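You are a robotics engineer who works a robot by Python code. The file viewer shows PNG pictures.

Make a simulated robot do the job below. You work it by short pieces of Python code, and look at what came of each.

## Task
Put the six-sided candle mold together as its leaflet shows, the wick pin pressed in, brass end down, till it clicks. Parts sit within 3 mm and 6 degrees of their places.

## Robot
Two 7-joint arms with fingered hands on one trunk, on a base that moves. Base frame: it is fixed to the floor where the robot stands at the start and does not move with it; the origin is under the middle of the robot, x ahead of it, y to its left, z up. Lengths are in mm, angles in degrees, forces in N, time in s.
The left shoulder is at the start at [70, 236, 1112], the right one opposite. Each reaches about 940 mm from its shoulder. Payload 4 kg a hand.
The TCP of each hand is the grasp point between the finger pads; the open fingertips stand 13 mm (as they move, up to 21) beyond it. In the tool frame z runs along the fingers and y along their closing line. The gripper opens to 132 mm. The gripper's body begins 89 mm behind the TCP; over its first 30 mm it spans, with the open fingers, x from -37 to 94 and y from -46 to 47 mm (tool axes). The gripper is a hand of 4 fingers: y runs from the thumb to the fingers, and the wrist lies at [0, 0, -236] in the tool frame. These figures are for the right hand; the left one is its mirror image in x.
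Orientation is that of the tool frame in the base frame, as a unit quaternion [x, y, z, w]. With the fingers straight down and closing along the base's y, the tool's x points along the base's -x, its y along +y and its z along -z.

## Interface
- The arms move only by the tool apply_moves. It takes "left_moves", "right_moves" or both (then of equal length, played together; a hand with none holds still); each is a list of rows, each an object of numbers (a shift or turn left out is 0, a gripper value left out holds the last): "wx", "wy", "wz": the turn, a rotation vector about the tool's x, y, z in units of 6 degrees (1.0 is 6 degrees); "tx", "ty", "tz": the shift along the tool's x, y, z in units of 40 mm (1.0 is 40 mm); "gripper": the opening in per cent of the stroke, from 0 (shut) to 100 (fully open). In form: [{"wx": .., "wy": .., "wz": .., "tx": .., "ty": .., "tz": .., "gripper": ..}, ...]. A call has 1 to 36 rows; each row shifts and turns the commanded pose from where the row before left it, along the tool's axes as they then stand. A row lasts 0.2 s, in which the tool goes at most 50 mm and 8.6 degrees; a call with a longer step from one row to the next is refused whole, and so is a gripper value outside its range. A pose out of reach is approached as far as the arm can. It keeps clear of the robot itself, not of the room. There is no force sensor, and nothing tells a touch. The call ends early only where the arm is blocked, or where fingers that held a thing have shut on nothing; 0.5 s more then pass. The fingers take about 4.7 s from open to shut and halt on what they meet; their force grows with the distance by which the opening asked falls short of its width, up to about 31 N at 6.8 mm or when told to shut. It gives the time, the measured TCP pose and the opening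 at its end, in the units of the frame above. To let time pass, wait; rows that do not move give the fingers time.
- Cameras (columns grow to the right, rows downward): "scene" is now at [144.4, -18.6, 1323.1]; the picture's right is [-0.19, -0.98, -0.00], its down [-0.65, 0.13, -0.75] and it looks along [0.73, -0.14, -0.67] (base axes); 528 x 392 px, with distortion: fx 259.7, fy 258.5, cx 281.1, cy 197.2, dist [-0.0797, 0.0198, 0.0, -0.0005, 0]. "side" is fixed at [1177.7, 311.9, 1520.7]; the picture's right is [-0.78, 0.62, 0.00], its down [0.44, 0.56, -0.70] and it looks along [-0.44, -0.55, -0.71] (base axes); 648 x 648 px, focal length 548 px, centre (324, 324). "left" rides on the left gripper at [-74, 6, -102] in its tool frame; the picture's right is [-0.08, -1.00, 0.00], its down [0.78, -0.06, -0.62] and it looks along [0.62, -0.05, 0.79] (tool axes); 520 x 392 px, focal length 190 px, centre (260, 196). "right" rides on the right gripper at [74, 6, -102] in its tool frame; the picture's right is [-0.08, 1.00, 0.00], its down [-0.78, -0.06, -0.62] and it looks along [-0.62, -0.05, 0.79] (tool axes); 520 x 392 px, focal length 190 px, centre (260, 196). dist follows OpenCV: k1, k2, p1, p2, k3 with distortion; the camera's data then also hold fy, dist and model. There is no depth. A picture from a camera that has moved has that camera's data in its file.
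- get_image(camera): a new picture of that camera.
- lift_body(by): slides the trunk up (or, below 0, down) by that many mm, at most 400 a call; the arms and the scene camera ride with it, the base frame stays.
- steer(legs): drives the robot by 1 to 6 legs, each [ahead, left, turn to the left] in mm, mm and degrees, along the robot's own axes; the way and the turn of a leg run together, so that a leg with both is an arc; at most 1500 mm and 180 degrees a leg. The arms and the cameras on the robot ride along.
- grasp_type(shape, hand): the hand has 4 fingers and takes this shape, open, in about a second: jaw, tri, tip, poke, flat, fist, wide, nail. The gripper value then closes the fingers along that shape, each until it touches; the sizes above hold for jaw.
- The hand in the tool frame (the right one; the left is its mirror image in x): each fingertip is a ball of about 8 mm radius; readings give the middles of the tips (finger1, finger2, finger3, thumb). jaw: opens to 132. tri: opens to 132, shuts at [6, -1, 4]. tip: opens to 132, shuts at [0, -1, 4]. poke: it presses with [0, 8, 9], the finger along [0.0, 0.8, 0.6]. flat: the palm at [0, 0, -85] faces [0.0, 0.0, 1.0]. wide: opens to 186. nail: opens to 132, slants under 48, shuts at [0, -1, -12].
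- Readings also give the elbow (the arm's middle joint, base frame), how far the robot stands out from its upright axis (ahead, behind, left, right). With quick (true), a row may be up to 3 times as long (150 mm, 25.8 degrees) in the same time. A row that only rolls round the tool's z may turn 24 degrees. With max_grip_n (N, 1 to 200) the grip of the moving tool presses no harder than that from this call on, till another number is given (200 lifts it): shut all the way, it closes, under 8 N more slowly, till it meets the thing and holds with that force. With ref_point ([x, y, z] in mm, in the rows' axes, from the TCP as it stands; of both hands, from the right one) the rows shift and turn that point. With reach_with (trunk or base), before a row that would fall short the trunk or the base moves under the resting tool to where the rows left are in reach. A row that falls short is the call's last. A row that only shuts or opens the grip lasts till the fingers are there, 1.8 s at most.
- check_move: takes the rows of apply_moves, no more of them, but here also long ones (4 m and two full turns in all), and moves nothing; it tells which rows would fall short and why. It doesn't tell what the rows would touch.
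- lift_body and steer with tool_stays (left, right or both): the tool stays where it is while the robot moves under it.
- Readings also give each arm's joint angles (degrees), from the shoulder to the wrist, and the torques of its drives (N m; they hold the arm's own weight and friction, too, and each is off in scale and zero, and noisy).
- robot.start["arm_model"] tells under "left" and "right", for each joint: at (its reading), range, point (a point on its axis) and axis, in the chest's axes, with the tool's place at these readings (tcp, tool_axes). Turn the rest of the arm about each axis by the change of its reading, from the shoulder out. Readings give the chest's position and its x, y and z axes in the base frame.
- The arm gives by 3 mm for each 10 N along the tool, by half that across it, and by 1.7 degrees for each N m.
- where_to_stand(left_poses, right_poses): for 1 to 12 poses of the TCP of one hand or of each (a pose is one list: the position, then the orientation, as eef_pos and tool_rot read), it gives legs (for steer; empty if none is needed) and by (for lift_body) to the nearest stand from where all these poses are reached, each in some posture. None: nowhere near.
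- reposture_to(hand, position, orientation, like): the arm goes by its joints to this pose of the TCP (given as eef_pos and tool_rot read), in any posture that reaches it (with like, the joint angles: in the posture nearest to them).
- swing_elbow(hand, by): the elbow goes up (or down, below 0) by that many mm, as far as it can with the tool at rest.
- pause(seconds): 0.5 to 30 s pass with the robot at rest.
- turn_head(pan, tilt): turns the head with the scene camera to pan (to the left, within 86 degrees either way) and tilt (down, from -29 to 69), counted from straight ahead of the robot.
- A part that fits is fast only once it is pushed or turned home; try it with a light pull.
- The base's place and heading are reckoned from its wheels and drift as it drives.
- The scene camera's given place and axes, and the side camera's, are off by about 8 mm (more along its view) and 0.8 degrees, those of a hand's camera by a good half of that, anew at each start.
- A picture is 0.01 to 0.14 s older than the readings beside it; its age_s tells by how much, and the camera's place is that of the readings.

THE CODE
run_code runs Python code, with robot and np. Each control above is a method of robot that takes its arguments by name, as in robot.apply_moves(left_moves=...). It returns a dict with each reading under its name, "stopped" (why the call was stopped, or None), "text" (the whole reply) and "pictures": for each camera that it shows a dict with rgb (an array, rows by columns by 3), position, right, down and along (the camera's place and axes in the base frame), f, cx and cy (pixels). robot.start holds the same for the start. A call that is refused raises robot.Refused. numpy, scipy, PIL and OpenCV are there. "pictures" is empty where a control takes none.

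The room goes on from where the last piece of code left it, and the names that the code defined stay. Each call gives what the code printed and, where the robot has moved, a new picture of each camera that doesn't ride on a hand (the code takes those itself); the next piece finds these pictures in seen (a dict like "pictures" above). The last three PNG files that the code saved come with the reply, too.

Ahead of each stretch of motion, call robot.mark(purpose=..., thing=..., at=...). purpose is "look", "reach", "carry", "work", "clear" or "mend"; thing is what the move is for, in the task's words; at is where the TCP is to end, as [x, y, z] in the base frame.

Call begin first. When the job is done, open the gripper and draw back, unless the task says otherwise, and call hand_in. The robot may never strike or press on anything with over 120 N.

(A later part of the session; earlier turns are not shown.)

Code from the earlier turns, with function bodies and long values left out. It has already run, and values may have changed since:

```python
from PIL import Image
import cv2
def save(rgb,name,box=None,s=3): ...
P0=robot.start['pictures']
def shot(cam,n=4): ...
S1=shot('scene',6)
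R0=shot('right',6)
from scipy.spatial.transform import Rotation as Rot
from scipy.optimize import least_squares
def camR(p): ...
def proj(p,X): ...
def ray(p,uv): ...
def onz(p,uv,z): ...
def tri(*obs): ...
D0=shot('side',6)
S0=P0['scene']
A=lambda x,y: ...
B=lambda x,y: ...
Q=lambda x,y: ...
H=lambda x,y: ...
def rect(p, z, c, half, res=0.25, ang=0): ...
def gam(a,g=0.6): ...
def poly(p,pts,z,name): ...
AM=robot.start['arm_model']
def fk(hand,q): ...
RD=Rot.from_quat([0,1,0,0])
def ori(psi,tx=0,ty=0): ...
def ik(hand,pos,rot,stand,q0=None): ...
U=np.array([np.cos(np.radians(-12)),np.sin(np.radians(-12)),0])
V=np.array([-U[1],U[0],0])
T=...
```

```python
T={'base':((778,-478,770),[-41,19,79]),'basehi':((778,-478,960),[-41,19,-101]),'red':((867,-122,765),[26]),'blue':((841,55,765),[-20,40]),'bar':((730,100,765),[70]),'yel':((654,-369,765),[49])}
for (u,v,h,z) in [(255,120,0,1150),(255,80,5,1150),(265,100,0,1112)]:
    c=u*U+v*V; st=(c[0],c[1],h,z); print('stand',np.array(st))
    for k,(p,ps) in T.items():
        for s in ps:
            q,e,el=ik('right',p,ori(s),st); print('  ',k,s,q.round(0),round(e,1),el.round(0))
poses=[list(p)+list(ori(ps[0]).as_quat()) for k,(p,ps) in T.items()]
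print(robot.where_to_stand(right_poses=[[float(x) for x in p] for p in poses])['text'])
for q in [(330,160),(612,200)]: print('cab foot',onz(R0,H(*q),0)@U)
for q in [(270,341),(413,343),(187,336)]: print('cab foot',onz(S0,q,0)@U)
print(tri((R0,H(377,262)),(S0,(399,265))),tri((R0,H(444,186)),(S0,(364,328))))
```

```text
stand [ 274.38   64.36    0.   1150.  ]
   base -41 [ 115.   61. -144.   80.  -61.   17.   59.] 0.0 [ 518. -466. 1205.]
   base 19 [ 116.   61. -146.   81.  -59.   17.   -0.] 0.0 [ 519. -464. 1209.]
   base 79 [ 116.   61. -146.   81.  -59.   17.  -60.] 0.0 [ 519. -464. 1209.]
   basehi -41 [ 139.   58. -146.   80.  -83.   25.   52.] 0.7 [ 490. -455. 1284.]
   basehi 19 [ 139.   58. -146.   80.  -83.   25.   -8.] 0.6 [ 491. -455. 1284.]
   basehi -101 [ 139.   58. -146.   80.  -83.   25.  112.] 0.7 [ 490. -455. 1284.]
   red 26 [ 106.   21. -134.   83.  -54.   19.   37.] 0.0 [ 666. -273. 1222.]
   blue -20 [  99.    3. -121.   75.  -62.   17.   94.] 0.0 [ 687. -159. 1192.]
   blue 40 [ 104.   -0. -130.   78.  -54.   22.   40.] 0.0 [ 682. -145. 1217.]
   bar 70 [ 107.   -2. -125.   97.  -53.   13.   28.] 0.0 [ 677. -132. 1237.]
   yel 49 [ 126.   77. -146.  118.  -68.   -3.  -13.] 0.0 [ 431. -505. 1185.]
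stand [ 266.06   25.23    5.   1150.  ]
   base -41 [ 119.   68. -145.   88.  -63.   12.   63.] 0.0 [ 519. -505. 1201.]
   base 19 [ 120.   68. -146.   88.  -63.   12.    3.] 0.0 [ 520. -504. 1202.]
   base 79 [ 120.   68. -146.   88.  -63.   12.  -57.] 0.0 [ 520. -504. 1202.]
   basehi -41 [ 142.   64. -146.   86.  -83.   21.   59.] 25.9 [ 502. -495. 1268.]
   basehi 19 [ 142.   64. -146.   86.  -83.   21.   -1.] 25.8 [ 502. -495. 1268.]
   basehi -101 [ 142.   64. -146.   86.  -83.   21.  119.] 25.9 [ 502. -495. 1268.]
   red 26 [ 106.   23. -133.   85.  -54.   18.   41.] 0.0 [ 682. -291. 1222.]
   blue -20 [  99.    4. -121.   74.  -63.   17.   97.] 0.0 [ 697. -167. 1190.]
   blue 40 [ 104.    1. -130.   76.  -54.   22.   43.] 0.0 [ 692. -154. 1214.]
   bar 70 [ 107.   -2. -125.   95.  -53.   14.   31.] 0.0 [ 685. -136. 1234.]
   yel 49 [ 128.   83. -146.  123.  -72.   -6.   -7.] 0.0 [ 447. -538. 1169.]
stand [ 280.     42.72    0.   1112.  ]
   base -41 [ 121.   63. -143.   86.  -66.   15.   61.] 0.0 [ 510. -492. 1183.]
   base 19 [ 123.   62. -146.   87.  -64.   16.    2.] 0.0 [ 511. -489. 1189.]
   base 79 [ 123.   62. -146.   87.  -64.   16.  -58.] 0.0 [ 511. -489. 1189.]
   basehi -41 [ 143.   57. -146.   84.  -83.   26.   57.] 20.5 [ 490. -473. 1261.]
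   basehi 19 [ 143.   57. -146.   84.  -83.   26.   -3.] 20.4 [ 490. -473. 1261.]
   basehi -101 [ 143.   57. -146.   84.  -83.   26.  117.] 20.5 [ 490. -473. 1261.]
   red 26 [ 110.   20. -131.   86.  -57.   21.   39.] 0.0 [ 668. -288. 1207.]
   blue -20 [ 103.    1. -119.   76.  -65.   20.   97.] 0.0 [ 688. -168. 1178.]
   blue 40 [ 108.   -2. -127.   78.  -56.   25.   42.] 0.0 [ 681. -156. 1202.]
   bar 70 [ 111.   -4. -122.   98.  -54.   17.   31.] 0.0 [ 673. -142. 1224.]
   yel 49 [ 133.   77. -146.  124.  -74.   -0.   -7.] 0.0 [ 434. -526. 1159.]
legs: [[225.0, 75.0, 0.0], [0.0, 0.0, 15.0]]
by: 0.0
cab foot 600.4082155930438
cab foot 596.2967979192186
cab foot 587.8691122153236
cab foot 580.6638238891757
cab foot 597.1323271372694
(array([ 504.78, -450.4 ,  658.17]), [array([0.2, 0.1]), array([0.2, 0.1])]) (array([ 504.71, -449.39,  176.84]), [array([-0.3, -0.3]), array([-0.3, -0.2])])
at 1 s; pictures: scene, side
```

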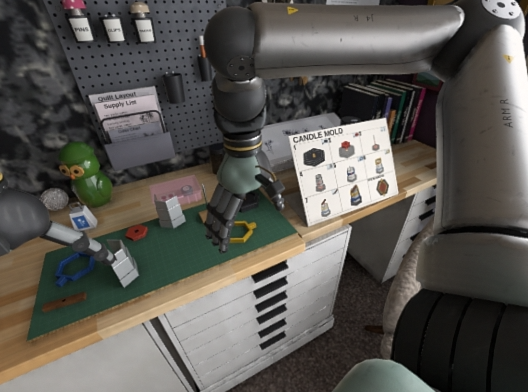

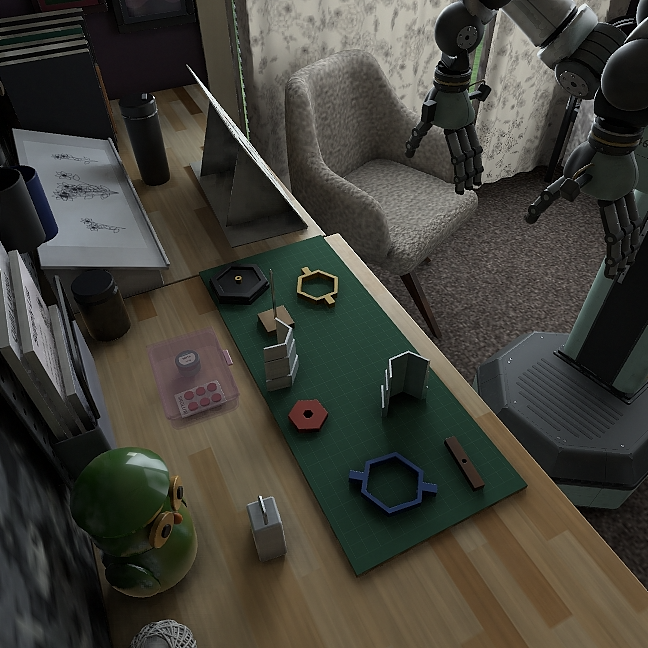

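```python
CMD={h:(np.array(robot.start[h+'_eef_pos'],float),Rot.from_quat(robot.start[h+'_tool_rot'])) for h in ('left','right')}
LAST=dict(robot.start)
def meas(h='right'): return np.array(LAST[h+'_eef_pos'],float),Rot.from_quat(LAST[h+'_tool_rot'])
def lerp(a,b,t): return (a[0]+(b[0]-a[0])*t, a[1]*Rot.from_rotvec((a[1].inv()*b[1]).as_rotvec()*t))
def plan(start,wps,v=45,w=8,blend=35,vend=None):
    W=[start]+[(np.array(p,float),r) for p,r in wps]
    D=[W[0]]; cur=W[0]
    for i in range(1,len(W)):
        if i<len(W)-1:
            l1=max(np.linalg.norm(W[i][0]-W[i-1][0]),1e-6); l2=max(np.linalg.norm(W[i+1][0]-W[i][0]),1e-6)
            a=lerp(W[i],W[i-1],min(.45,blend/l1)); b=lerp(W[i],W[i+1],min(.45,blend/l2))
            D+=[lerp(cur,a,t) for t in np.linspace(0,1,41)[1:]]
            D+=[lerp(lerp(a,W[i],t),lerp(W[i],b,t),t) for t in np.linspace(0,1,21)[1:]]; cur=b
        else: D+=[lerp(cur,W[i],t) for t in np.linspace(0,1,41)[1:]]
    ds=np.array([max(np.linalg.norm(b[0]-a[0])/v,np.degrees((a[1].inv()*b[1]).magnitude())/w,1e-9) for a,b in zip(D,D[1:])])
    s=np.r_[0,np.cumsum(ds)]; sm=(s[1:]+s[:-1])/2
    sp=np.minimum(1,np.minimum(np.sqrt(0.06+0.9*sm),np.sqrt(0.03+0.6*(s[-1]-sm))))
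    t=np.r_[0,np.cumsum(ds/sp)]; n=max(1,int(np.ceil(t[-1])))
    out=[]
    for tt in np.linspace(0,t[-1],n+1)[1:]:
        i=min(np.searchsorted(t,tt,side='right')-1,len(D)-2); out.append(lerp(D[i],D[i+1],min(1,(tt-t[i])/(t[i+1]-t[i]))))
    return out
def torows(start,poses,grip=None):
    rows=[];a=start
    for b in poses:
        d=a[1].inv().apply(b[0]-a[0])/40; w=np.degrees((a[1].inv()*b[1]).as_rotvec())/6
        rows.append(dict(tx=float(d[0]),ty=float(d[1]),tz=float(d[2]),wx=float(w[0]),wy=float(w[1]),wz=float(w[2]))); a=b
    if grip is not None:
        if np.isscalar(grip): grip={0:grip}
        for k,g in grip.items(): rows[min(k,len(rows)-1)]['gripper']=float(np.clip(g/1.32,0,100))
    return rows
def yawtilt(R):
    M=R.as_matrix(); psi=np.degrees(np.arctan2(-M[0,1],M[1,1])); return np.r_[psi,np.degrees((ori(psi).inv()*R).as_rotvec())[:2]]
def upd(r,h='right'):
    LAST.update({k:v for k,v in r.items() if k!='pictures'})
    p,R=meas(h)
    print('t',r.get('time_s'),'stopped',r['stopped'],h,'pos',p,'yaw/tilt',yawtilt(R),'err',p-CMD[h][0],np.degrees((R*CMD[h][1].inv()).as_rotvec()),'gap',LAST[h+'_finger_gap'])
    print('  q',LAST[h+'_joint angles'],'tq',LAST[h+'_joint torques'],'elbow',LAST[h+'_elbow'],'chest',LAST['chest position'])
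    print('  tips',LAST[h+'_fingertips'])
def go(wps,h='right',grip=None,check=False,**k):
    ps=plan(CMD[h],wps,**k); rows=torows(CMD[h],ps,grip)
    if check:
        print(len(rows),robot.check_move(**{h+'_moves':rows})['text']); return
    for i in range(0,len(rows),36):
        r=robot.apply_moves(**{h+'_moves':rows[i:i+36]}); CMD[h]=ps[min(i+36,len(ps))-1]
        if r['stopped']: break
    upd(r,h); return r
for q in [(290,80),(360,50),(400,85),(310,190),(385,235)]: print(onz(D0,q,800),onz(D0,q,650))
pl=574*U-680*V+[0,0,935]; print(pl)
go([(pl,ori(-12))],check=True)
```

```text
[  128.89 -1187.11   800.  ] [  -89.4 -1499.1   650. ]
[ -228.28 -1248.36   800.  ] [ -520.91 -1573.1    650.  ]
[-125.04 -934.18  800.  ] [ -396.18 -1193.53   650.  ]
[ 481.2  -619.33  800.  ] [ 336.24 -813.15  650.  ]
[ 463.04 -372.64  800.  ] [ 314.29 -515.11  650.  ]
[ 420.08 -784.48  935.  ]
13 right hand would fall short: row 4, 5, 6, 7, 8, 9, 10, 11, 12, 13 (row 4: joint 3, 5 at its end (1 is at the shoulder); short by 35.0 mm and 1.0 degrees; another posture of the arm reaches the last pose; with reach_with the robot looks for a place from which the rows are in reach)
right fingertips at the last pose, as now bent (base frame): [[412.0, -706.0, 930.0], [434.0, -710.0, 930.0], [457.0, -715.0, 930.0], [403.0, -856.0, 931.0]]
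at 1 s; pictures: scene, side
```

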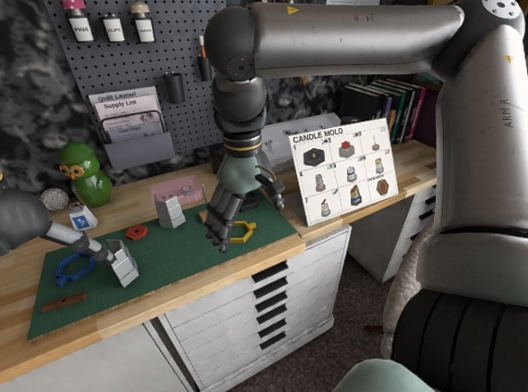

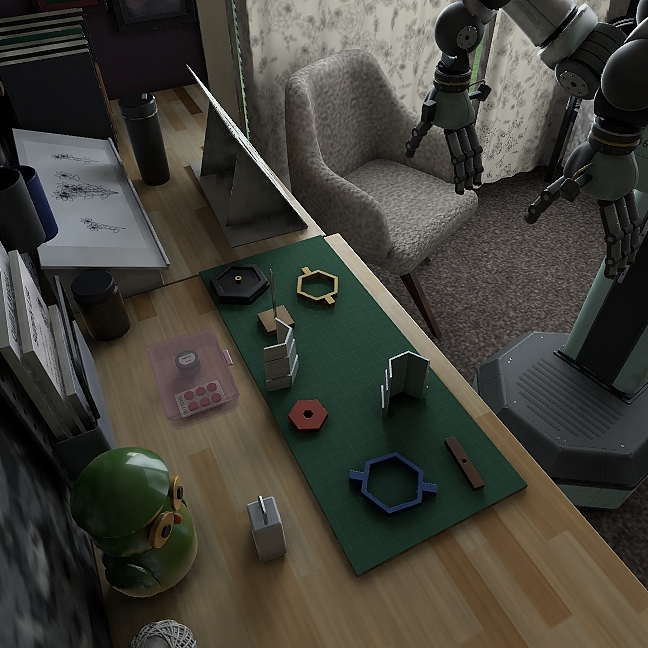

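```python
Rl=ori(-28,0,-25); cam=480*U-600*V+[0,0,990]; pl=cam-Rl.apply([74,6,-102]); print(pl,pl@U)
go([(pl,Rl)],check=True)
go([((400,330,950),ori(0))],h='left',check=True)
```

```text
[ 439.22 -743.71  928.83] 584.2520671309284
13 right hand would fall short: row 4, 5, 6, 7, 8, 9, 10, 11, 12, 13 (row 4: joint 3, 5 at its end (1 is at the shoulder); short by 11.0 mm and 1.0 degrees; another posture of the arm reaches the last pose; with reach_with the robot looks for a place from which the rows are in reach)
right fingertips at the last pose, as now bent (base frame): [[456.0, -668.0, 915.0], [475.0, -678.0, 925.0], [493.0, -688.0, 934.0], [404.0, -809.0, 925.0]]
9 every row is in reach
left fingertips at the last pose, as now bent (base frame): [[421.0, 405.0, 945.0], [398.0, 405.0, 945.0], [375.0, 405.0, 945.0], [398.0, 255.0, 946.0]]
at 1 s; pictures: scene, side
```

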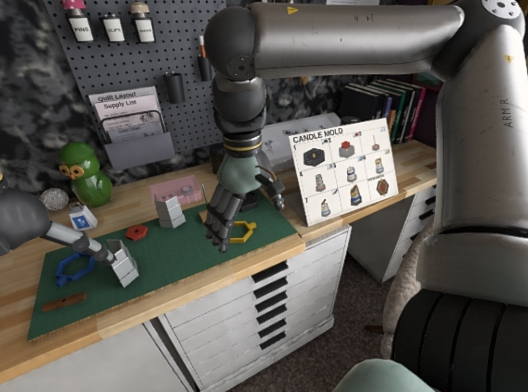

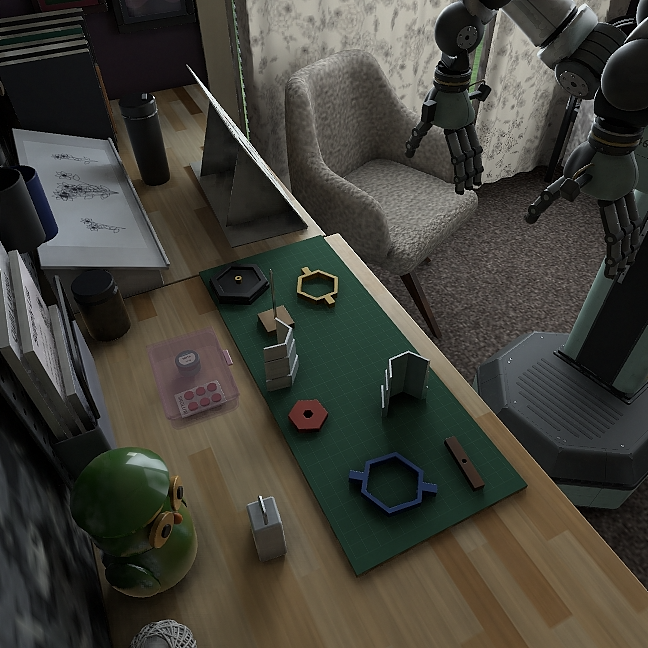

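```python
T={'base':((778,-478,770),[-41,19,79]),'basehi':((778,-478,980),[-41,19,-101]),'red':((867,-122,765),[26]),'blue':((841,55,765),[-20,40]),'bar':((730,100,765),[70]),'yel':((654,-369,765),[49]),'yelhi':((654,-369,920),[49])}
for (u,v,h,z) in [(235,90,0,1200),(235,90,-5,1200)]:
    c=u*U+v*V; st=(c[0],c[1],h,z); print('stand',np.array(st))
    for k,(p,ps) in T.items():
        for s in ps:
            q,e,el=ik('right',p,ori(s),st); print('  ',k,s,q.round(0),round(e,1),el.round(0))
q=None
for p,R in plan((CMD['right'][0]+[0,0,88],CMD['right'][1]),[(pl,Rl)]):
    q,e,el=ik('right',p,R,(2.5,-.7,0,1200),q); print(p,q.round(0),round(e,1))
```

```text
stand [ 248.58   39.17    0.   1200.  ]
   base -41 [ 104.   55. -140.   75.  -54.   17.   63.] 0.0 [ 530. -468. 1230.]
   base 19 [ 106.   53. -146.   76.  -50.   19.    6.] 0.0 [ 535. -463. 1239.]
   base 79 [ 106.   53. -146.   76.  -50.   19.  -54.] 0.0 [ 535. -463. 1239.]
   basehi -41 [ 132.   55. -143.   79.  -78.   25.   57.] 0.0 [ 491. -469. 1326.]
   basehi 19 [ 133.   54. -146.   80.  -76.   27.   -2.] 0.0 [ 491. -467. 1332.]
   basehi -101 [ 128.   57. -136.   78.  -82.   22.  115.] 0.0 [ 491. -475. 1312.]
   red 26 [  99.   13. -136.   71.  -50.   21.   36.] 0.0 [ 658. -253. 1231.]
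   blue -20 [  92.   -6. -126.   59.  -59.   20.   89.] 0.0 [ 658. -134. 1198.]
   blue 40 [  97.   -8. -136.   62.  -49.   26.   38.] 0.0 [ 655. -122. 1221.]
   bar 70 [ 101.   -9. -130.   85.  -49.   15.   25.] 0.0 [ 652. -119. 1248.]
   yel 49 [ 114.   66. -146.  113.  -55.   -3.   -8.] 0.0 [ 468. -506. 1241.]
   yelhi 49 [ 139.   72. -143.  121.  -79.   10.   -6.] 0.0 [ 417. -519. 1282.]
stand [ 248.58   39.17   -5.   1200.  ]
   base -41 [ 101.   47. -138.   70.  -54.   20.   63.] 0.0 [ 527. -459. 1225.]
   base 19 [ 104.   44. -146.   72.  -48.   23.    7.] 0.0 [ 533. -451. 1240.]
   base 79 [ 104.   44. -146.   72.  -48.   23.  -53.] 0.0 [ 533. -451. 1240.]
   basehi -41 [ 127.   47. -141.   75.  -75.   29.   57.] 0.0 [ 490. -457. 1333.]
   basehi 19 [ 129.   45. -146.   76.  -71.   32.   -1.] 0.0 [ 490. -451. 1344.]
   basehi -101 [ 123.   49. -133.   73.  -80.   25.  115.] 0.0 [ 490. -464. 1318.]
   red 26 [  97.    5. -137.   64.  -49.   26.   35.] 0.0 [ 640. -237. 1224.]
   blue -20 [  92.  -15. -129.   50.  -58.   26.   87.] 0.0 [ 633. -116. 1191.]
   blue 40 [  96.  -17. -140.   55.  -47.   32.   37.] 0.0 [ 630. -107. 1213.]
   bar 70 [ 101.  -15. -131.   80.  -48.   18.   23.] 0.0 [ 629. -113. 1245.]
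   yel 49 [ 112.   56. -146.  110.  -51.   -0.   -6.] 0.0 [ 473. -494. 1256.]
   yelhi 49 [ 135.   61. -142.  118.  -71.   13.   -4.] 0.0 [ 417. -506. 1315.]
[ 440.63 -300.77 1079.47] [ 147.   51. -128.  119.  -83.   33.   59.] 0.0
[ 440.52 -337.41 1067.01] [ 150.   55. -134.  119.  -83.   28.   57.] 0.0
[ 440.39 -378.44 1053.06] [ 155.   60. -140.  119.  -83.   24.   54.] 0.0
[ 440.26 -419.46 1039.1 ] [ 158.   65. -146.  118.  -83.   18.   51.] 4.9
[ 440.13 -460.49 1025.15] [ 155.   69. -146.  114.  -83.   13.   47.] 23.3
[ 440.   -501.52 1011.2 ] [ 153.   74. -146.  109.  -83.    7.   42.] 34.7
[ 439.86 -542.55  997.24] [ 152.   79. -146.  103.  -83.    2.   36.] 39.1
[ 439.73 -583.57  983.29] [ 153.   83. -146.   98.  -83.   -2.   30.] 37.7
[ 439.6  -624.6   969.34] [ 154.   88. -146.   92.  -83.   -6.   23.] 32.1
[ 439.47 -665.63  955.38] [ 116.   96. -104.   93.  -83.  -10.   18.] 0.0
[ 439.35 -702.93  942.7 ] [ 115.   97. -106.   87.  -78.  -10.   14.] 0.0
[ 439.27 -728.8   933.9 ] [ 115.   97. -107.   83.  -74.   -9.   11.] 0.0
[ 439.22 -743.71  928.83] [ 114.   97. -108.   81.  -71.   -9.    9.] 0.0
at 1 s; pictures: none, as the robot has not moved
```

```python
robot.mark(purpose="look",thing="leaflet",at=[float(x) for x in pl])
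r=robot.lift_body(by=88,tool_stays='both'); upd(r); upd(r,'left')
Rl=ori(-28,0,-25); cam=500*U-580*V+[0,0,985]; pl=cam-Rl.apply([74,6,-102]); print(pl,pl@U)
go([((470,-480,935),ori(-20,0,-20)),(pl,Rl)],check=True,blend=100)
```

```text
t 3.4 stopped None right pos [ 440.3 -279.5  996.9] yaw/tilt [-0.    0.    0.23] err [-0.4  0.6 -1.6] [0.   0.11 0.  ] gap 131.9
  q [136.5, 51.4, -127.4, 123.7, -75.8, 23.2, 65.9] tq [16.18, -4.62, 7.71, -3.81, -0.06, 0.04, 0.0] elbow [243.9, -491.7, 1360.5] chest [4.5, -0.4, 1199.0]
  tips [[22.7, 73.8, 5.4], [0.1, 73.0, 5.3], [-22.9, 73.8, 5.2], [-0.1, -74.4, 3.8]]
t 3.4 stopped None left pos [ 484.3   29.8 1028.2] yaw/tilt [-0.   -0.11  0.11] err [ 0.   1.8 -2.7] [0.11 0.11 0.  ] gap 131.9
  q [122.4, 14.9, -105.5, 101.7, -77.0, 29.2, -94.1] tq [20.75, 2.89, 7.44, -5.91, -0.33, 0.01, -0.2] elbow [362.6, 296.2, 1373.9] chest [4.5, -0.4, 1199.0]
  tips [[-23.3, 74.0, 5.1], [-0.4, 74.2, 4.9], [22.6, 74.0, 4.9], [-0.2, -76.6, 3.7]]
[ 462.95 -728.3   923.83] 604.2520671309284
12 every row is in reach
right fingertips at the last pose, as now bent (base frame): [[480.0, -653.0, 910.0], [498.0, -662.0, 920.0], [517.0, -672.0, 930.0], [428.0, -794.0, 921.0]]
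at 3 s; pictures: scene, side
```

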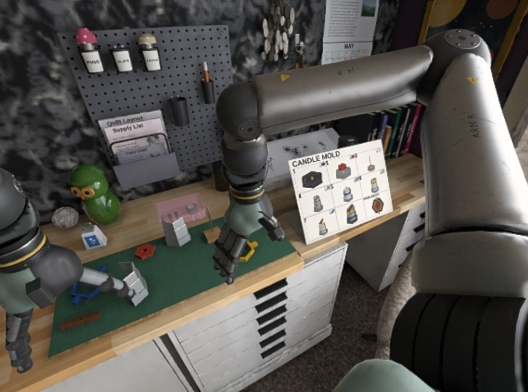

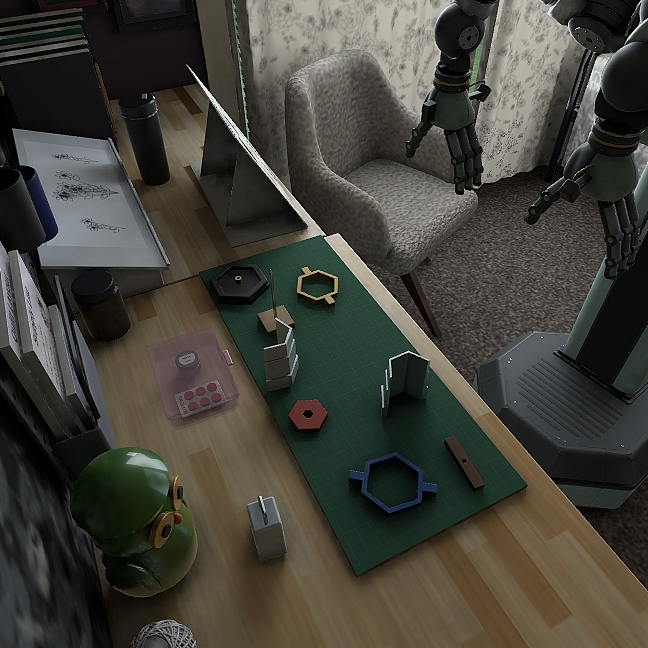

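```python
CMD['right']=meas('right');CMD['left']=meas('left')
pr=plan(CMD['right'],[((470,-480,935),ori(-20,0,-20)),(pl,Rl)],blend=100)
pL=plan(CMD['left'],[((380,340,950),ori(0))],v=35)
while len(pL)<len(pr): pL.append(pL[-1])
while len(pr)<len(pL): pr.append(pr[-1])
r=robot.apply_moves(right_moves=torows(CMD['right'],pr),left_moves=torows(CMD['left'],pL))
CMD['right']=pr[-1];CMD['left']=pL[-1];upd(r);upd(r,'left')
R1=shot('right',4)
save(R1['rgb'][::-1,::-1],'r.png',None,2.5)
```

```text
t 6.8 stopped None right pos [ 462.3 -726.3  924.6] yaw/tilt [-27.86  -0.04 -25.11] err [-0.65  2.    0.77] [-0.02 -0.12  0.14] gap 131.9
  q [121.5, 95.4, -115.3, 82.1, -71.0, -9.7, 12.5] tq [9.36, -9.73, 9.59, 0.27, 0.78, -0.17, 0.04] elbow [71.9, -585.7, 1184.1] chest [2.7, -2.3, 1200.3]
  tips [[22.7, 73.8, 5.4], [0.1, 73.0, 5.3], [-22.9, 73.8, 5.2], [-0.1, -74.4, 3.8]]
t 6.8 stopped None left pos [380.2 338.7 952.9] yaw/tilt [-0.   -0.11  0.11] err [ 0.2 -1.3  2.9] [0.11 0.11 0.  ] gap 131.9
  q [136.6, 68.7, -130.3, 133.2, -82.5, 14.0, -120.3] tq [12.09, -7.3, 6.98, -3.99, -0.23, -0.07, -0.22] elbow [189.0, 551.5, 1291.1] chest [2.7, -2.3, 1200.3]
  tips [[-23.3, 74.0, 5.1], [-0.4, 74.2, 4.9], [22.6, 74.0, 4.9], [-0.2, -76.6, 3.7]]
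at 7 s; pictures: scene, side, r.png
```

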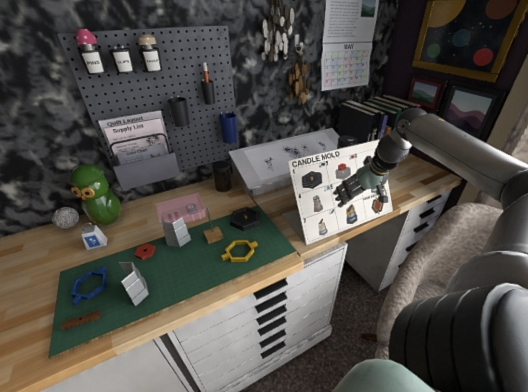

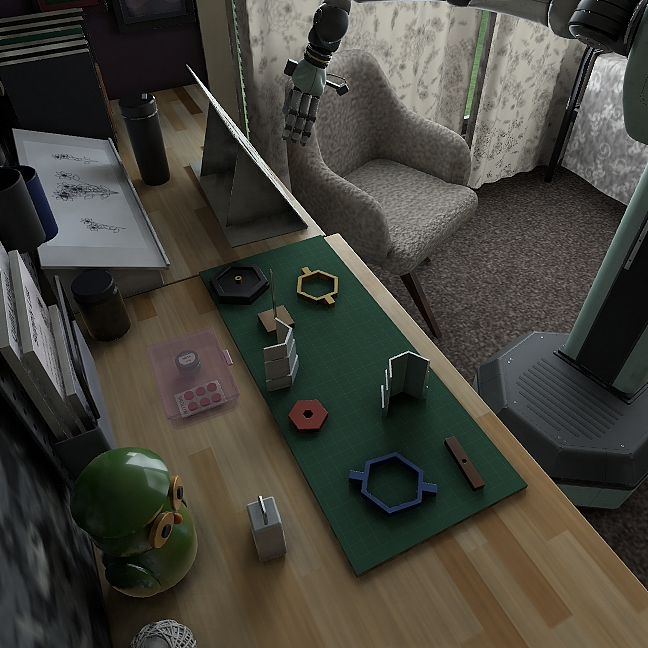

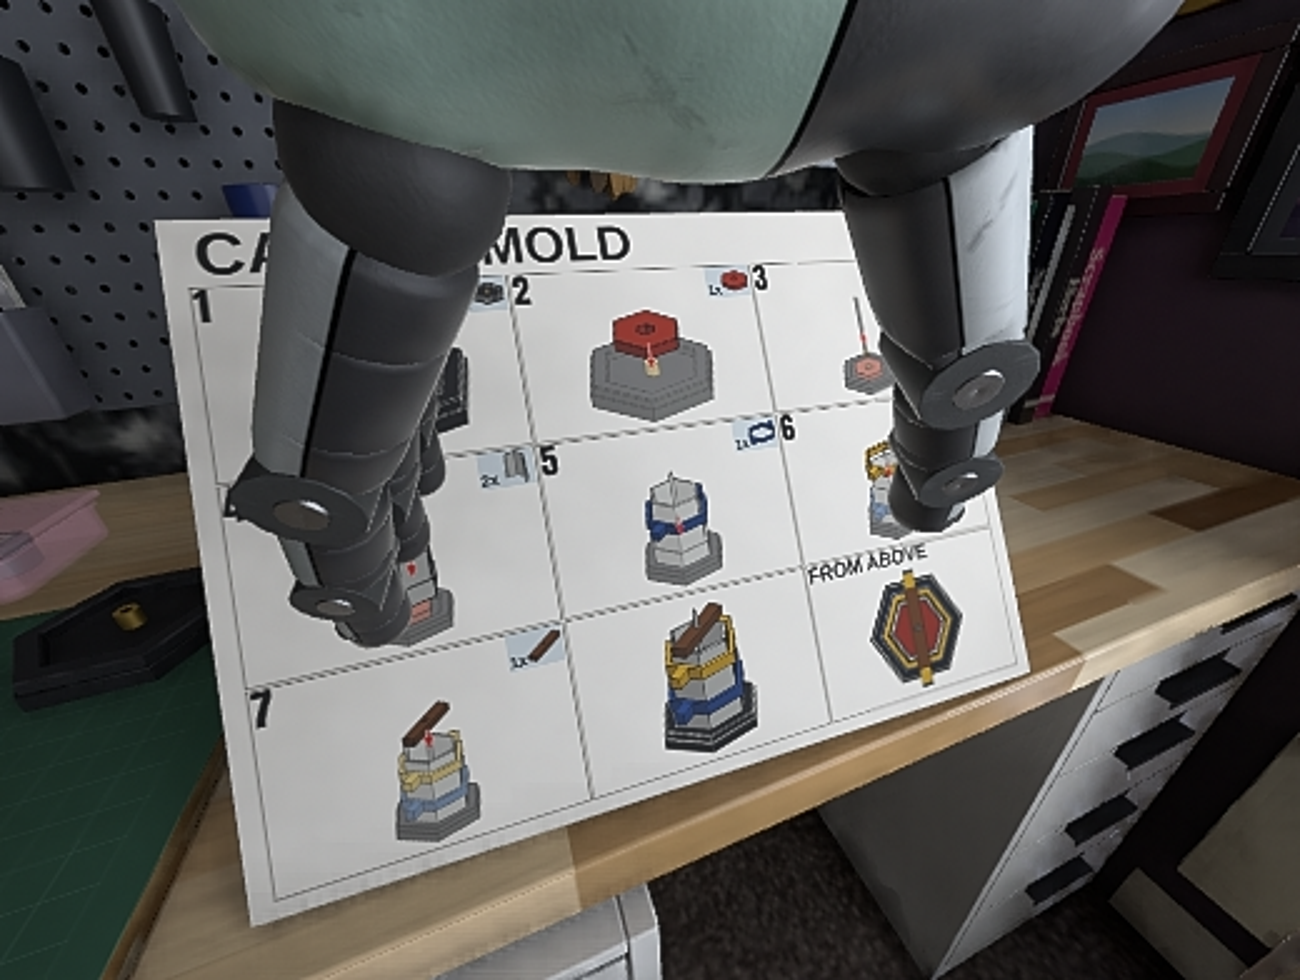

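```python
S2=shot('scene',4)
im=R1['rgb'][::-1,::-1].copy()
src=np.float32([(155,220),(940,208),(1030,672),(251,925)])/2.5
Hm=cv2.getPerspectiveTransform(src,np.float32([(0,0),(3400,0),(3400,2300),(0,2300)]))
w=cv2.warpPerspective(im,Hm,(3400,2300),flags=cv2.INTER_CUBIC)
save(w,'a.png',(1300,1500,3300,2300),0.8)
save(im,'b.png',(235,180,325,310),8)
save(im,'c.png',(220,105,370,180),8)
```

```text
at 7 s; pictures: a.png, b.png, c.png
```

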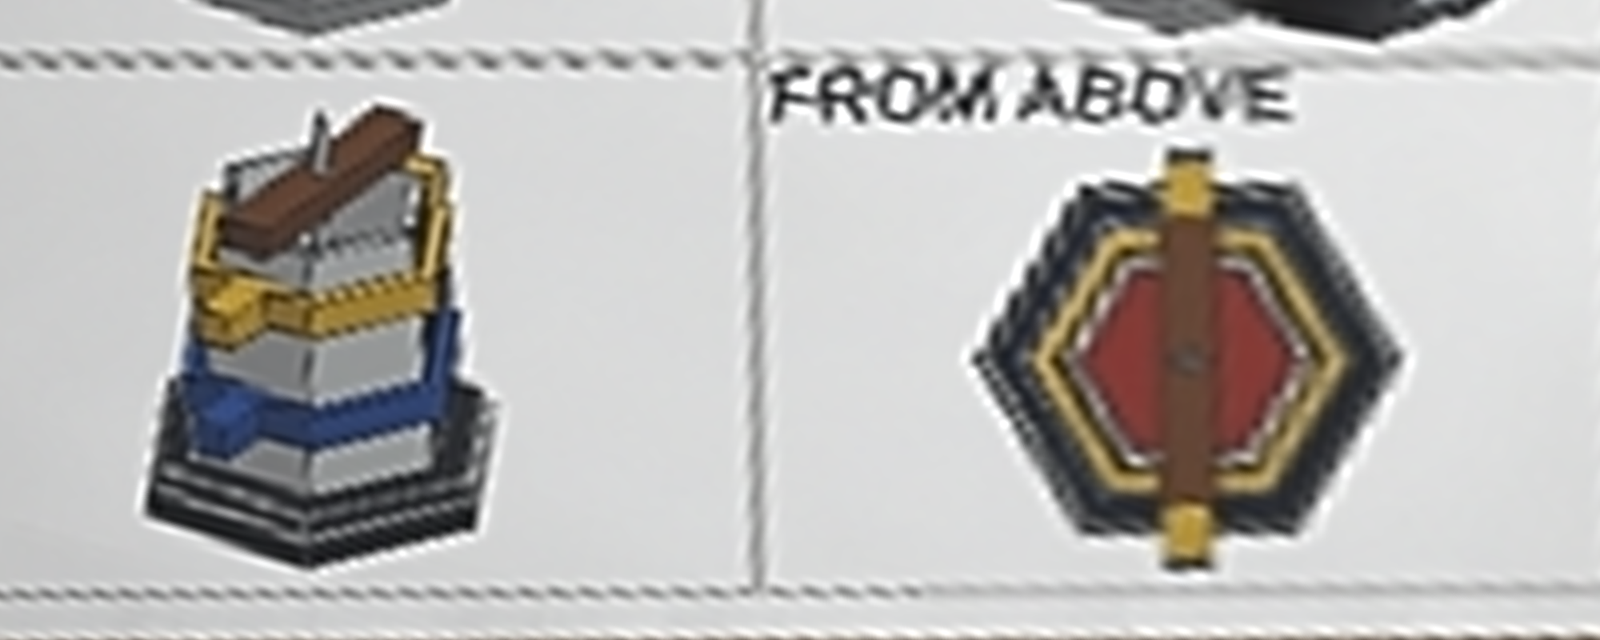

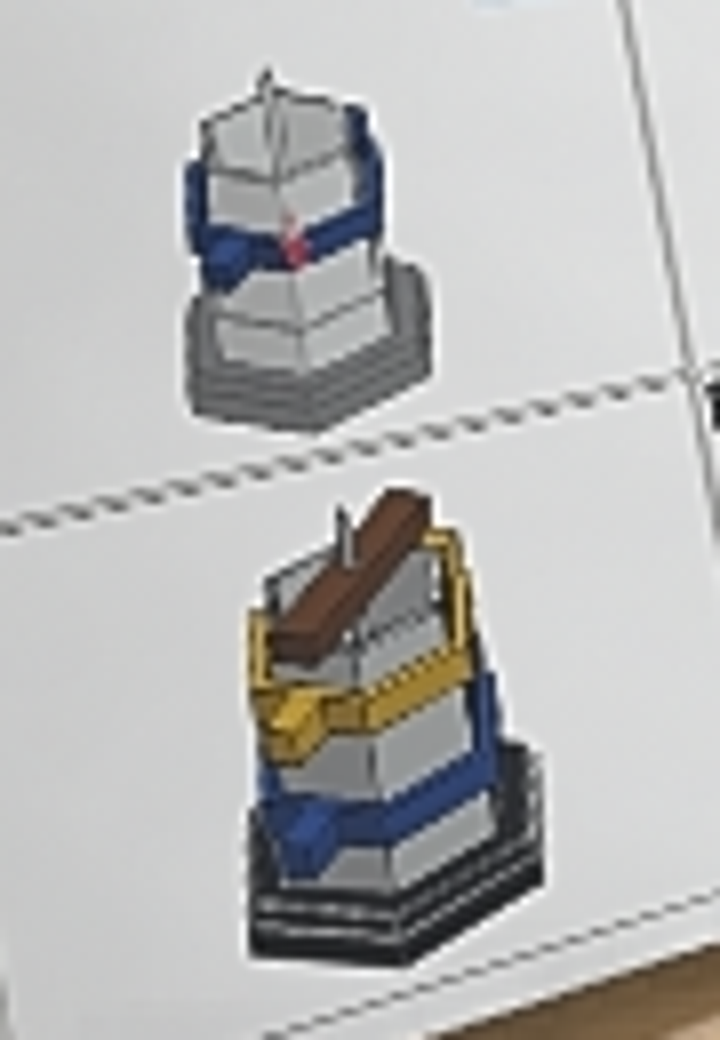

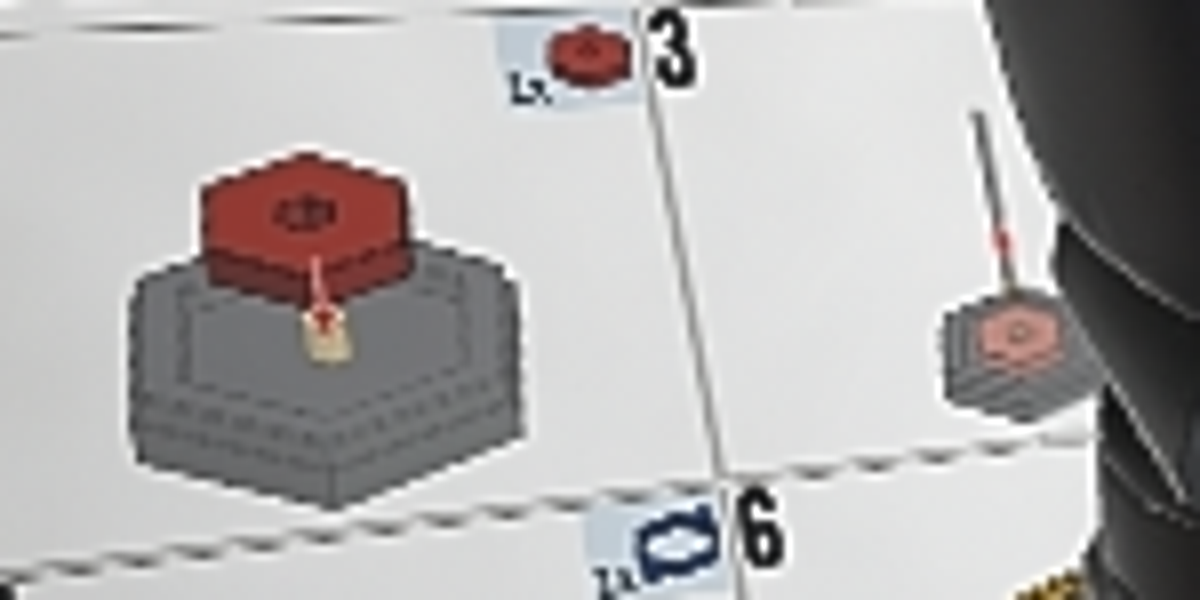

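```python
robot.mark(purpose="reach",thing="red plate of the candle mold",at=[867,-122,768])
wp=[((465,-490,935),ori(-15,0,-18)),((470,-340,950),ori(0))]
go(wp,check=True,blend=100)
r=go(wp,blend=100)
r=robot.steer(legs=[[246,38,0]]); print(r['text'])
LAST.update(r); CMD['right']=meas('right');CMD['left']=meas('left')
r=robot.turn_head(pan=-32,tilt=48); LAST.update(r)
R2=shot('right');S3=shot('scene');D1=shot('side',6)
save(R2['rgb'][::-1,::-1],'r.png',None,2.5)
```

```text
11 every row is in reach
right fingertips at the last pose, as now bent (base frame): [[447.0, -265.0, 947.0], [470.0, -265.0, 947.0], [493.0, -265.0, 947.0], [470.0, -414.0, 948.0]]
t 10.0 stopped None right pos [ 471.1 -340.   951.4] yaw/tilt [-0.34  0.    0.  ] err [1.1 0.  1.4] [ 0.   -0.   -0.34] gap 131.9
  q [126.9, 57.9, -126.0, 114.5, -78.8, 15.3, 52.4] tq [16.36, -4.83, 8.09, -2.77, 0.07, -0.07, -0.02] elbow [246.1, -515.3, 1310.2] chest [4.7, 0.5, 1199.9]
  tips [[22.7, 73.8, 5.4], [0.1, 73.0, 5.3], [-22.9, 73.8, 5.2], [-0.1, -74.4, 3.8]]
time_s: 12.6
left_eef_pos: [621.2, 379.8, 951.5]
left_tool_rot: [-0.001, 1.0, 0.0, -0.001]
left_finger_gap: 131.9
left_shape: jaw
left_fingertips: [[-23.3, 74.0, 5.1], [-0.4, 74.2, 4.9], [22.6, 74.0, 4.9], [-0.2, -76.6, 3.7]]
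left_joint angles: [137.1, 68.8, -130.6, 133.4, -82.5, 14.1, -120.2]
left_joint torques: [12.55, -7.42, 7.26, -3.52, -0.3, -0.15, -0.16]
left_elbow: [427.4, 589.1, 1294.6]
right_eef_pos: [714.7, -300.7, 951.8]
right_tool_rot: [0.002, 1.0, 0.0, 0.0]
right_finger_gap: 131.9
right_shape: jaw
right_fingertips: [[22.7, 73.8, 5.4], [0.1, 73.0, 5.3], [-22.9, 73.8, 5.2], [-0.1, -74.4, 3.8]]
right_joint angles: [127.0, 57.9, -126.0, 114.5, -78.8, 15.2, 52.4]
right_joint torques: [17.13, -4.93, 8.31, -2.41, -0.06, -0.11, 0.04]
right_elbow: [488.7, -477.1, 1311.1]
trunk travel left (down, up): [-679.0, 261.0]
robot x, y, heading: [244.0, 35.4, 0.1]
stands out: [524.0, 288.0, 629.0, 598.0]
chest position: [246.6, 37.6, 1199.6]
chest axes: [[1.0, 0.0019, -0.0028], [-0.0019, 1.0, -0.0001], [0.0028, 0.0002, 1.0]]
head pan, tilt: [-42.0, 36.0]
at 14 s; pictures: scene, side, r.png
```

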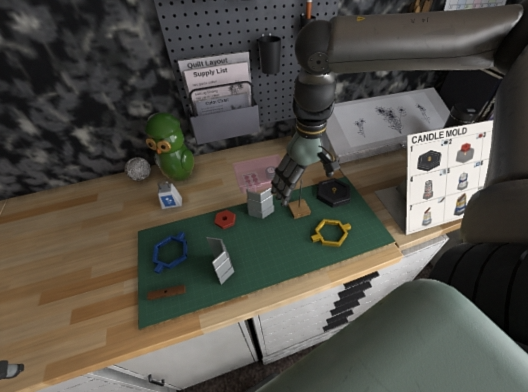

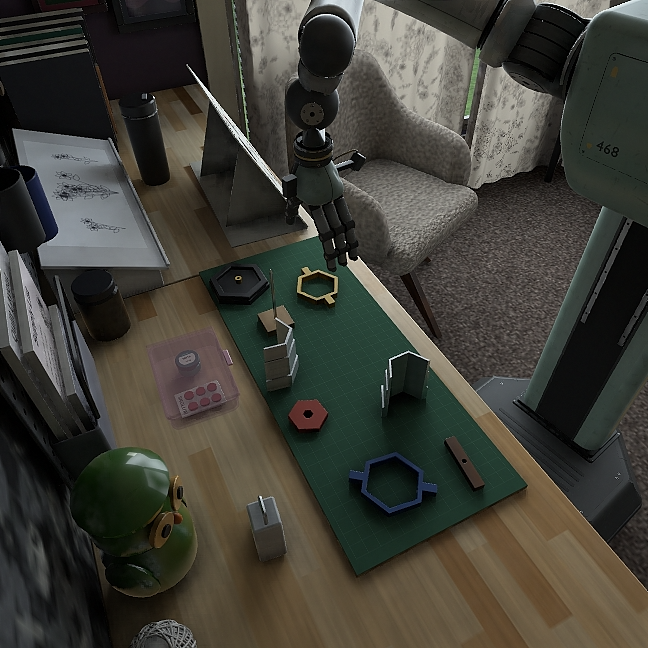

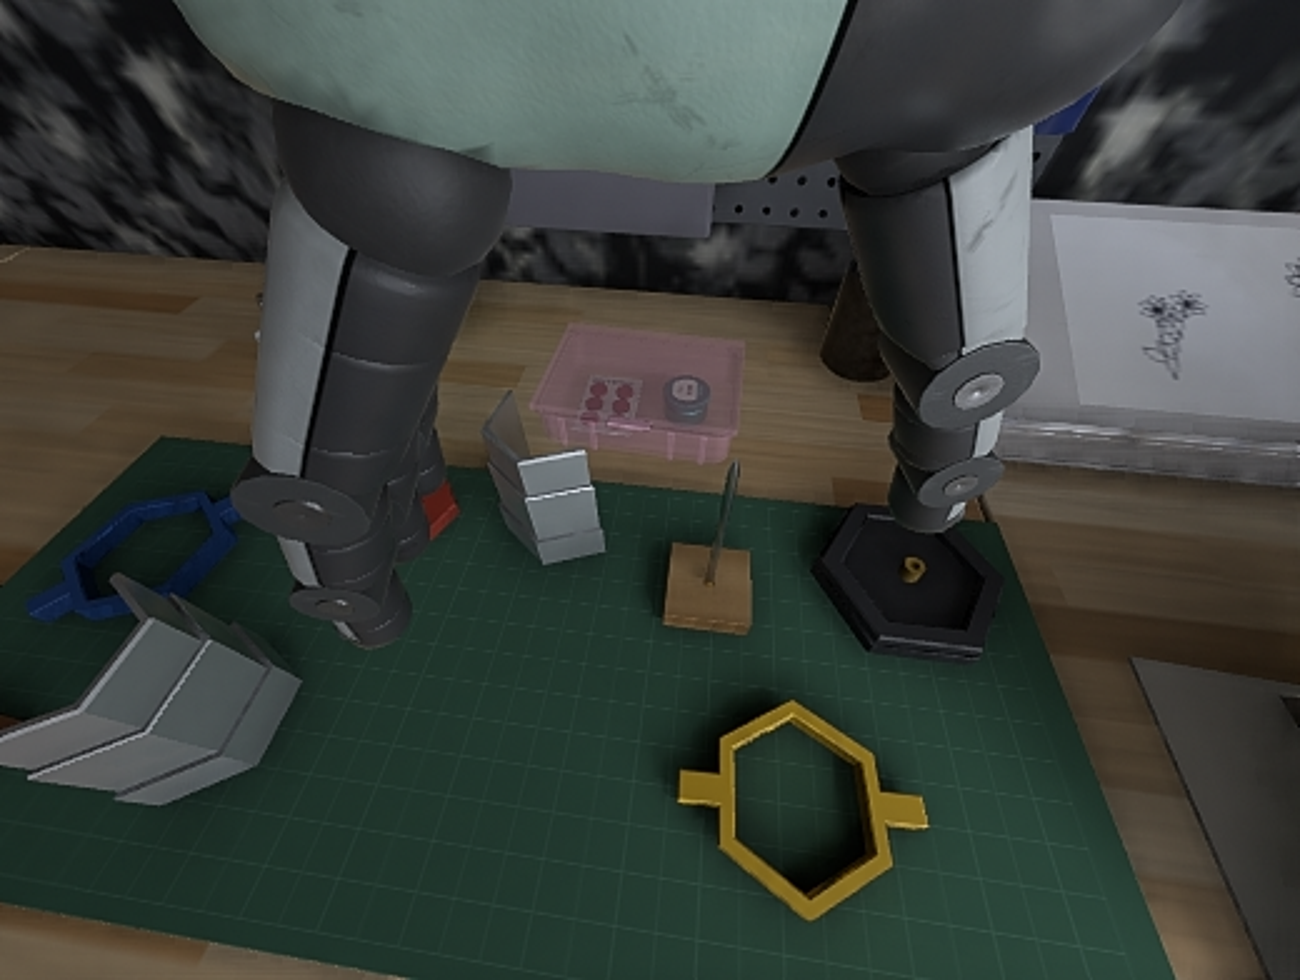

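```python
HE=[]
def hshot(n=4):
    p=shot('right',n); t,R=meas(); p['tcp']=(t,R); p['tips']=np.array(LAST['right_fingertips']); p['gap']=LAST['right_finger_gap']; p['q']=LAST['right_joint angles']
    HE.append((R.inv().apply(p['position']-t),R.inv()*Rot.from_matrix(camR(p).T))); return p
def show(p,name='r.png',box=None,s=2.5,g=0.8): save(gam(p['rgb'][::-1,::-1],g),name,box,s)
R2=hshot()
r=go([((815,-140,895),ori(18))],grip=90,v=40)
R3=hshot(); D2=shot('side'); show(R3)
for t,R in HE: print(t,np.degrees(R.as_rotvec()))
```

```text
t 15.6 stopped None right pos [ 816.9 -136.9  893.2] yaw/tilt [17.83  0.04 -0.23] err [ 1.9  3.1 -1.8] [ 0.04 -0.23 -0.17] gap 89.3
  q [111.0, 27.6, -121.5, 92.9, -67.5, 17.1, 45.8] tq [23.72, -0.51, 7.62, -3.61, -0.1, 0.0, -0.04] elbow [616.9, -335.8, 1298.9] chest [248.7, 40.0, 1199.4]
  tips [[22.9, 52.1, 6.3], [0.0, 52.2, 6.3], [-23.8, 51.1, 6.0], [0.0, -53.5, 3.5]]
[  74.93    6.2  -101.1 ] [-29.1  -31.33  90.72]
[  75.92    4.32 -101.6 ] [-28.94 -31.19  90.48]
at 16 s; pictures: scene, side, r.png
```

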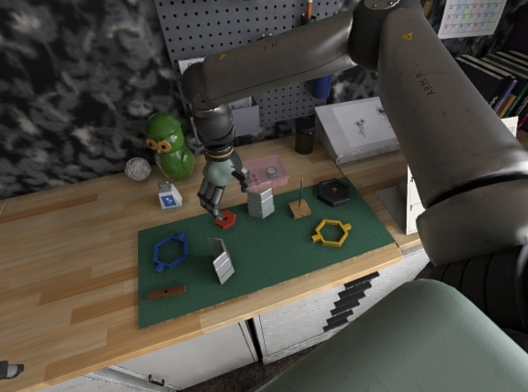

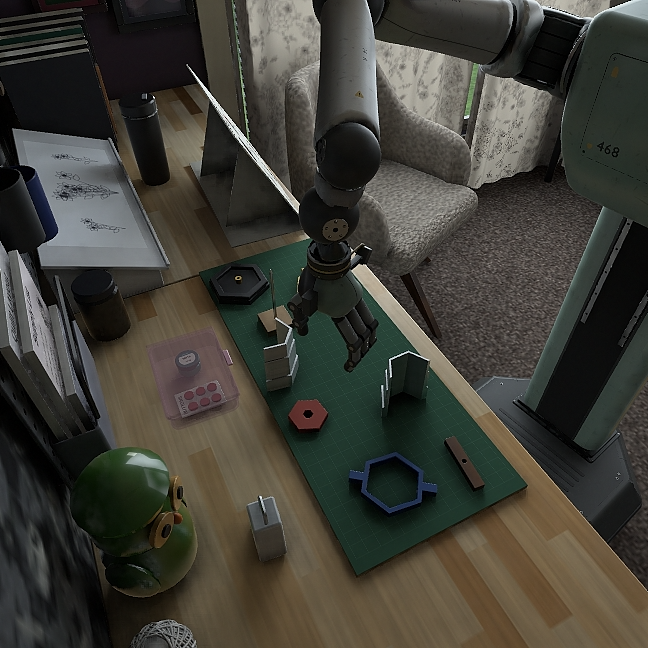

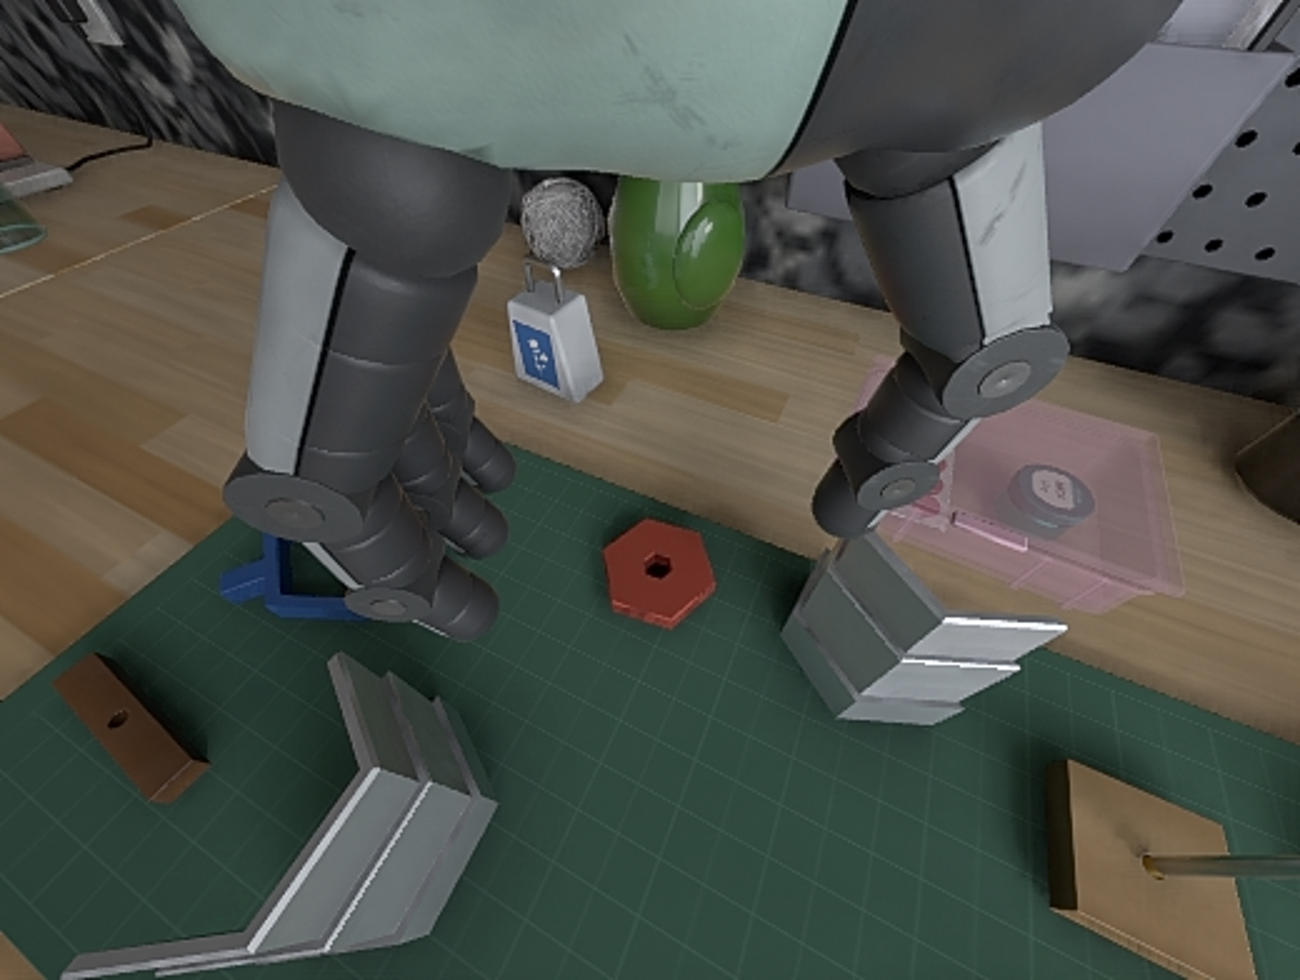

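```python
for i in range(3):
    r=robot.get_image(camera='right'); print(r['text'],r['taken'],r['pictures']['right']['position'],r['pictures']['right']['along'])
print(R3['position'])
print(robot.check_move(right_moves=[{}])['text'])
def fkw(L,h='right'):
    t,R,_=fk(h,L[h+'_joint angles']); C=np.array(L['chest axes']).T
    return C@t+L['chest position'],Rot.from_matrix(C@R)
print(fkw(LAST)[0],yawtilt(fkw(LAST)[1]))
for p,L in [(P0['right'],robot.start)]:
    t=np.array(L['right_eef_pos']);R=Rot.from_quat(L['right_tool_rot']);print(R.inv().apply(p['position']-t),np.degrees((R.inv()*Rot.from_matrix(camR(p).T)).as_rotvec()))
t=np.array(robot.start['left_eef_pos']);R=Rot.from_quat(robot.start['left_tool_rot']);print(R.inv().apply(P0['left']['position']-t))
print(ori(-27.86,-.04,-25.11).inv().apply(R1['position']-[462.3,-726.3,924.6]))
```

```text
taken  [ 742.9 -156.1  994.5] [ 0.6   0.14 -0.79]
taken  [ 742.9 -156.1  994.5] [ 0.6   0.14 -0.79]
taken  [ 742.9 -156.1  994.5] [ 0.6   0.14 -0.79]
[ 742.9 -156.1  994.5]
every row is in reach
right fingertips at the last pose, as now bent (base frame): [[777.0, -97.0, 889.0], [799.0, -90.0, 889.0], [821.0, -83.0, 889.0], [831.0, -190.0, 891.0]]
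[ 813.63 -136.47  896.19] [17.96  0.19 -0.34]
[  75.5     6.2  -100.45] [-28.99 -31.26  90.62]
[ -75.5    6.  -101.8]
[  74.38    4.18 -101.78]
at 16 s; pictures: scene, side
```

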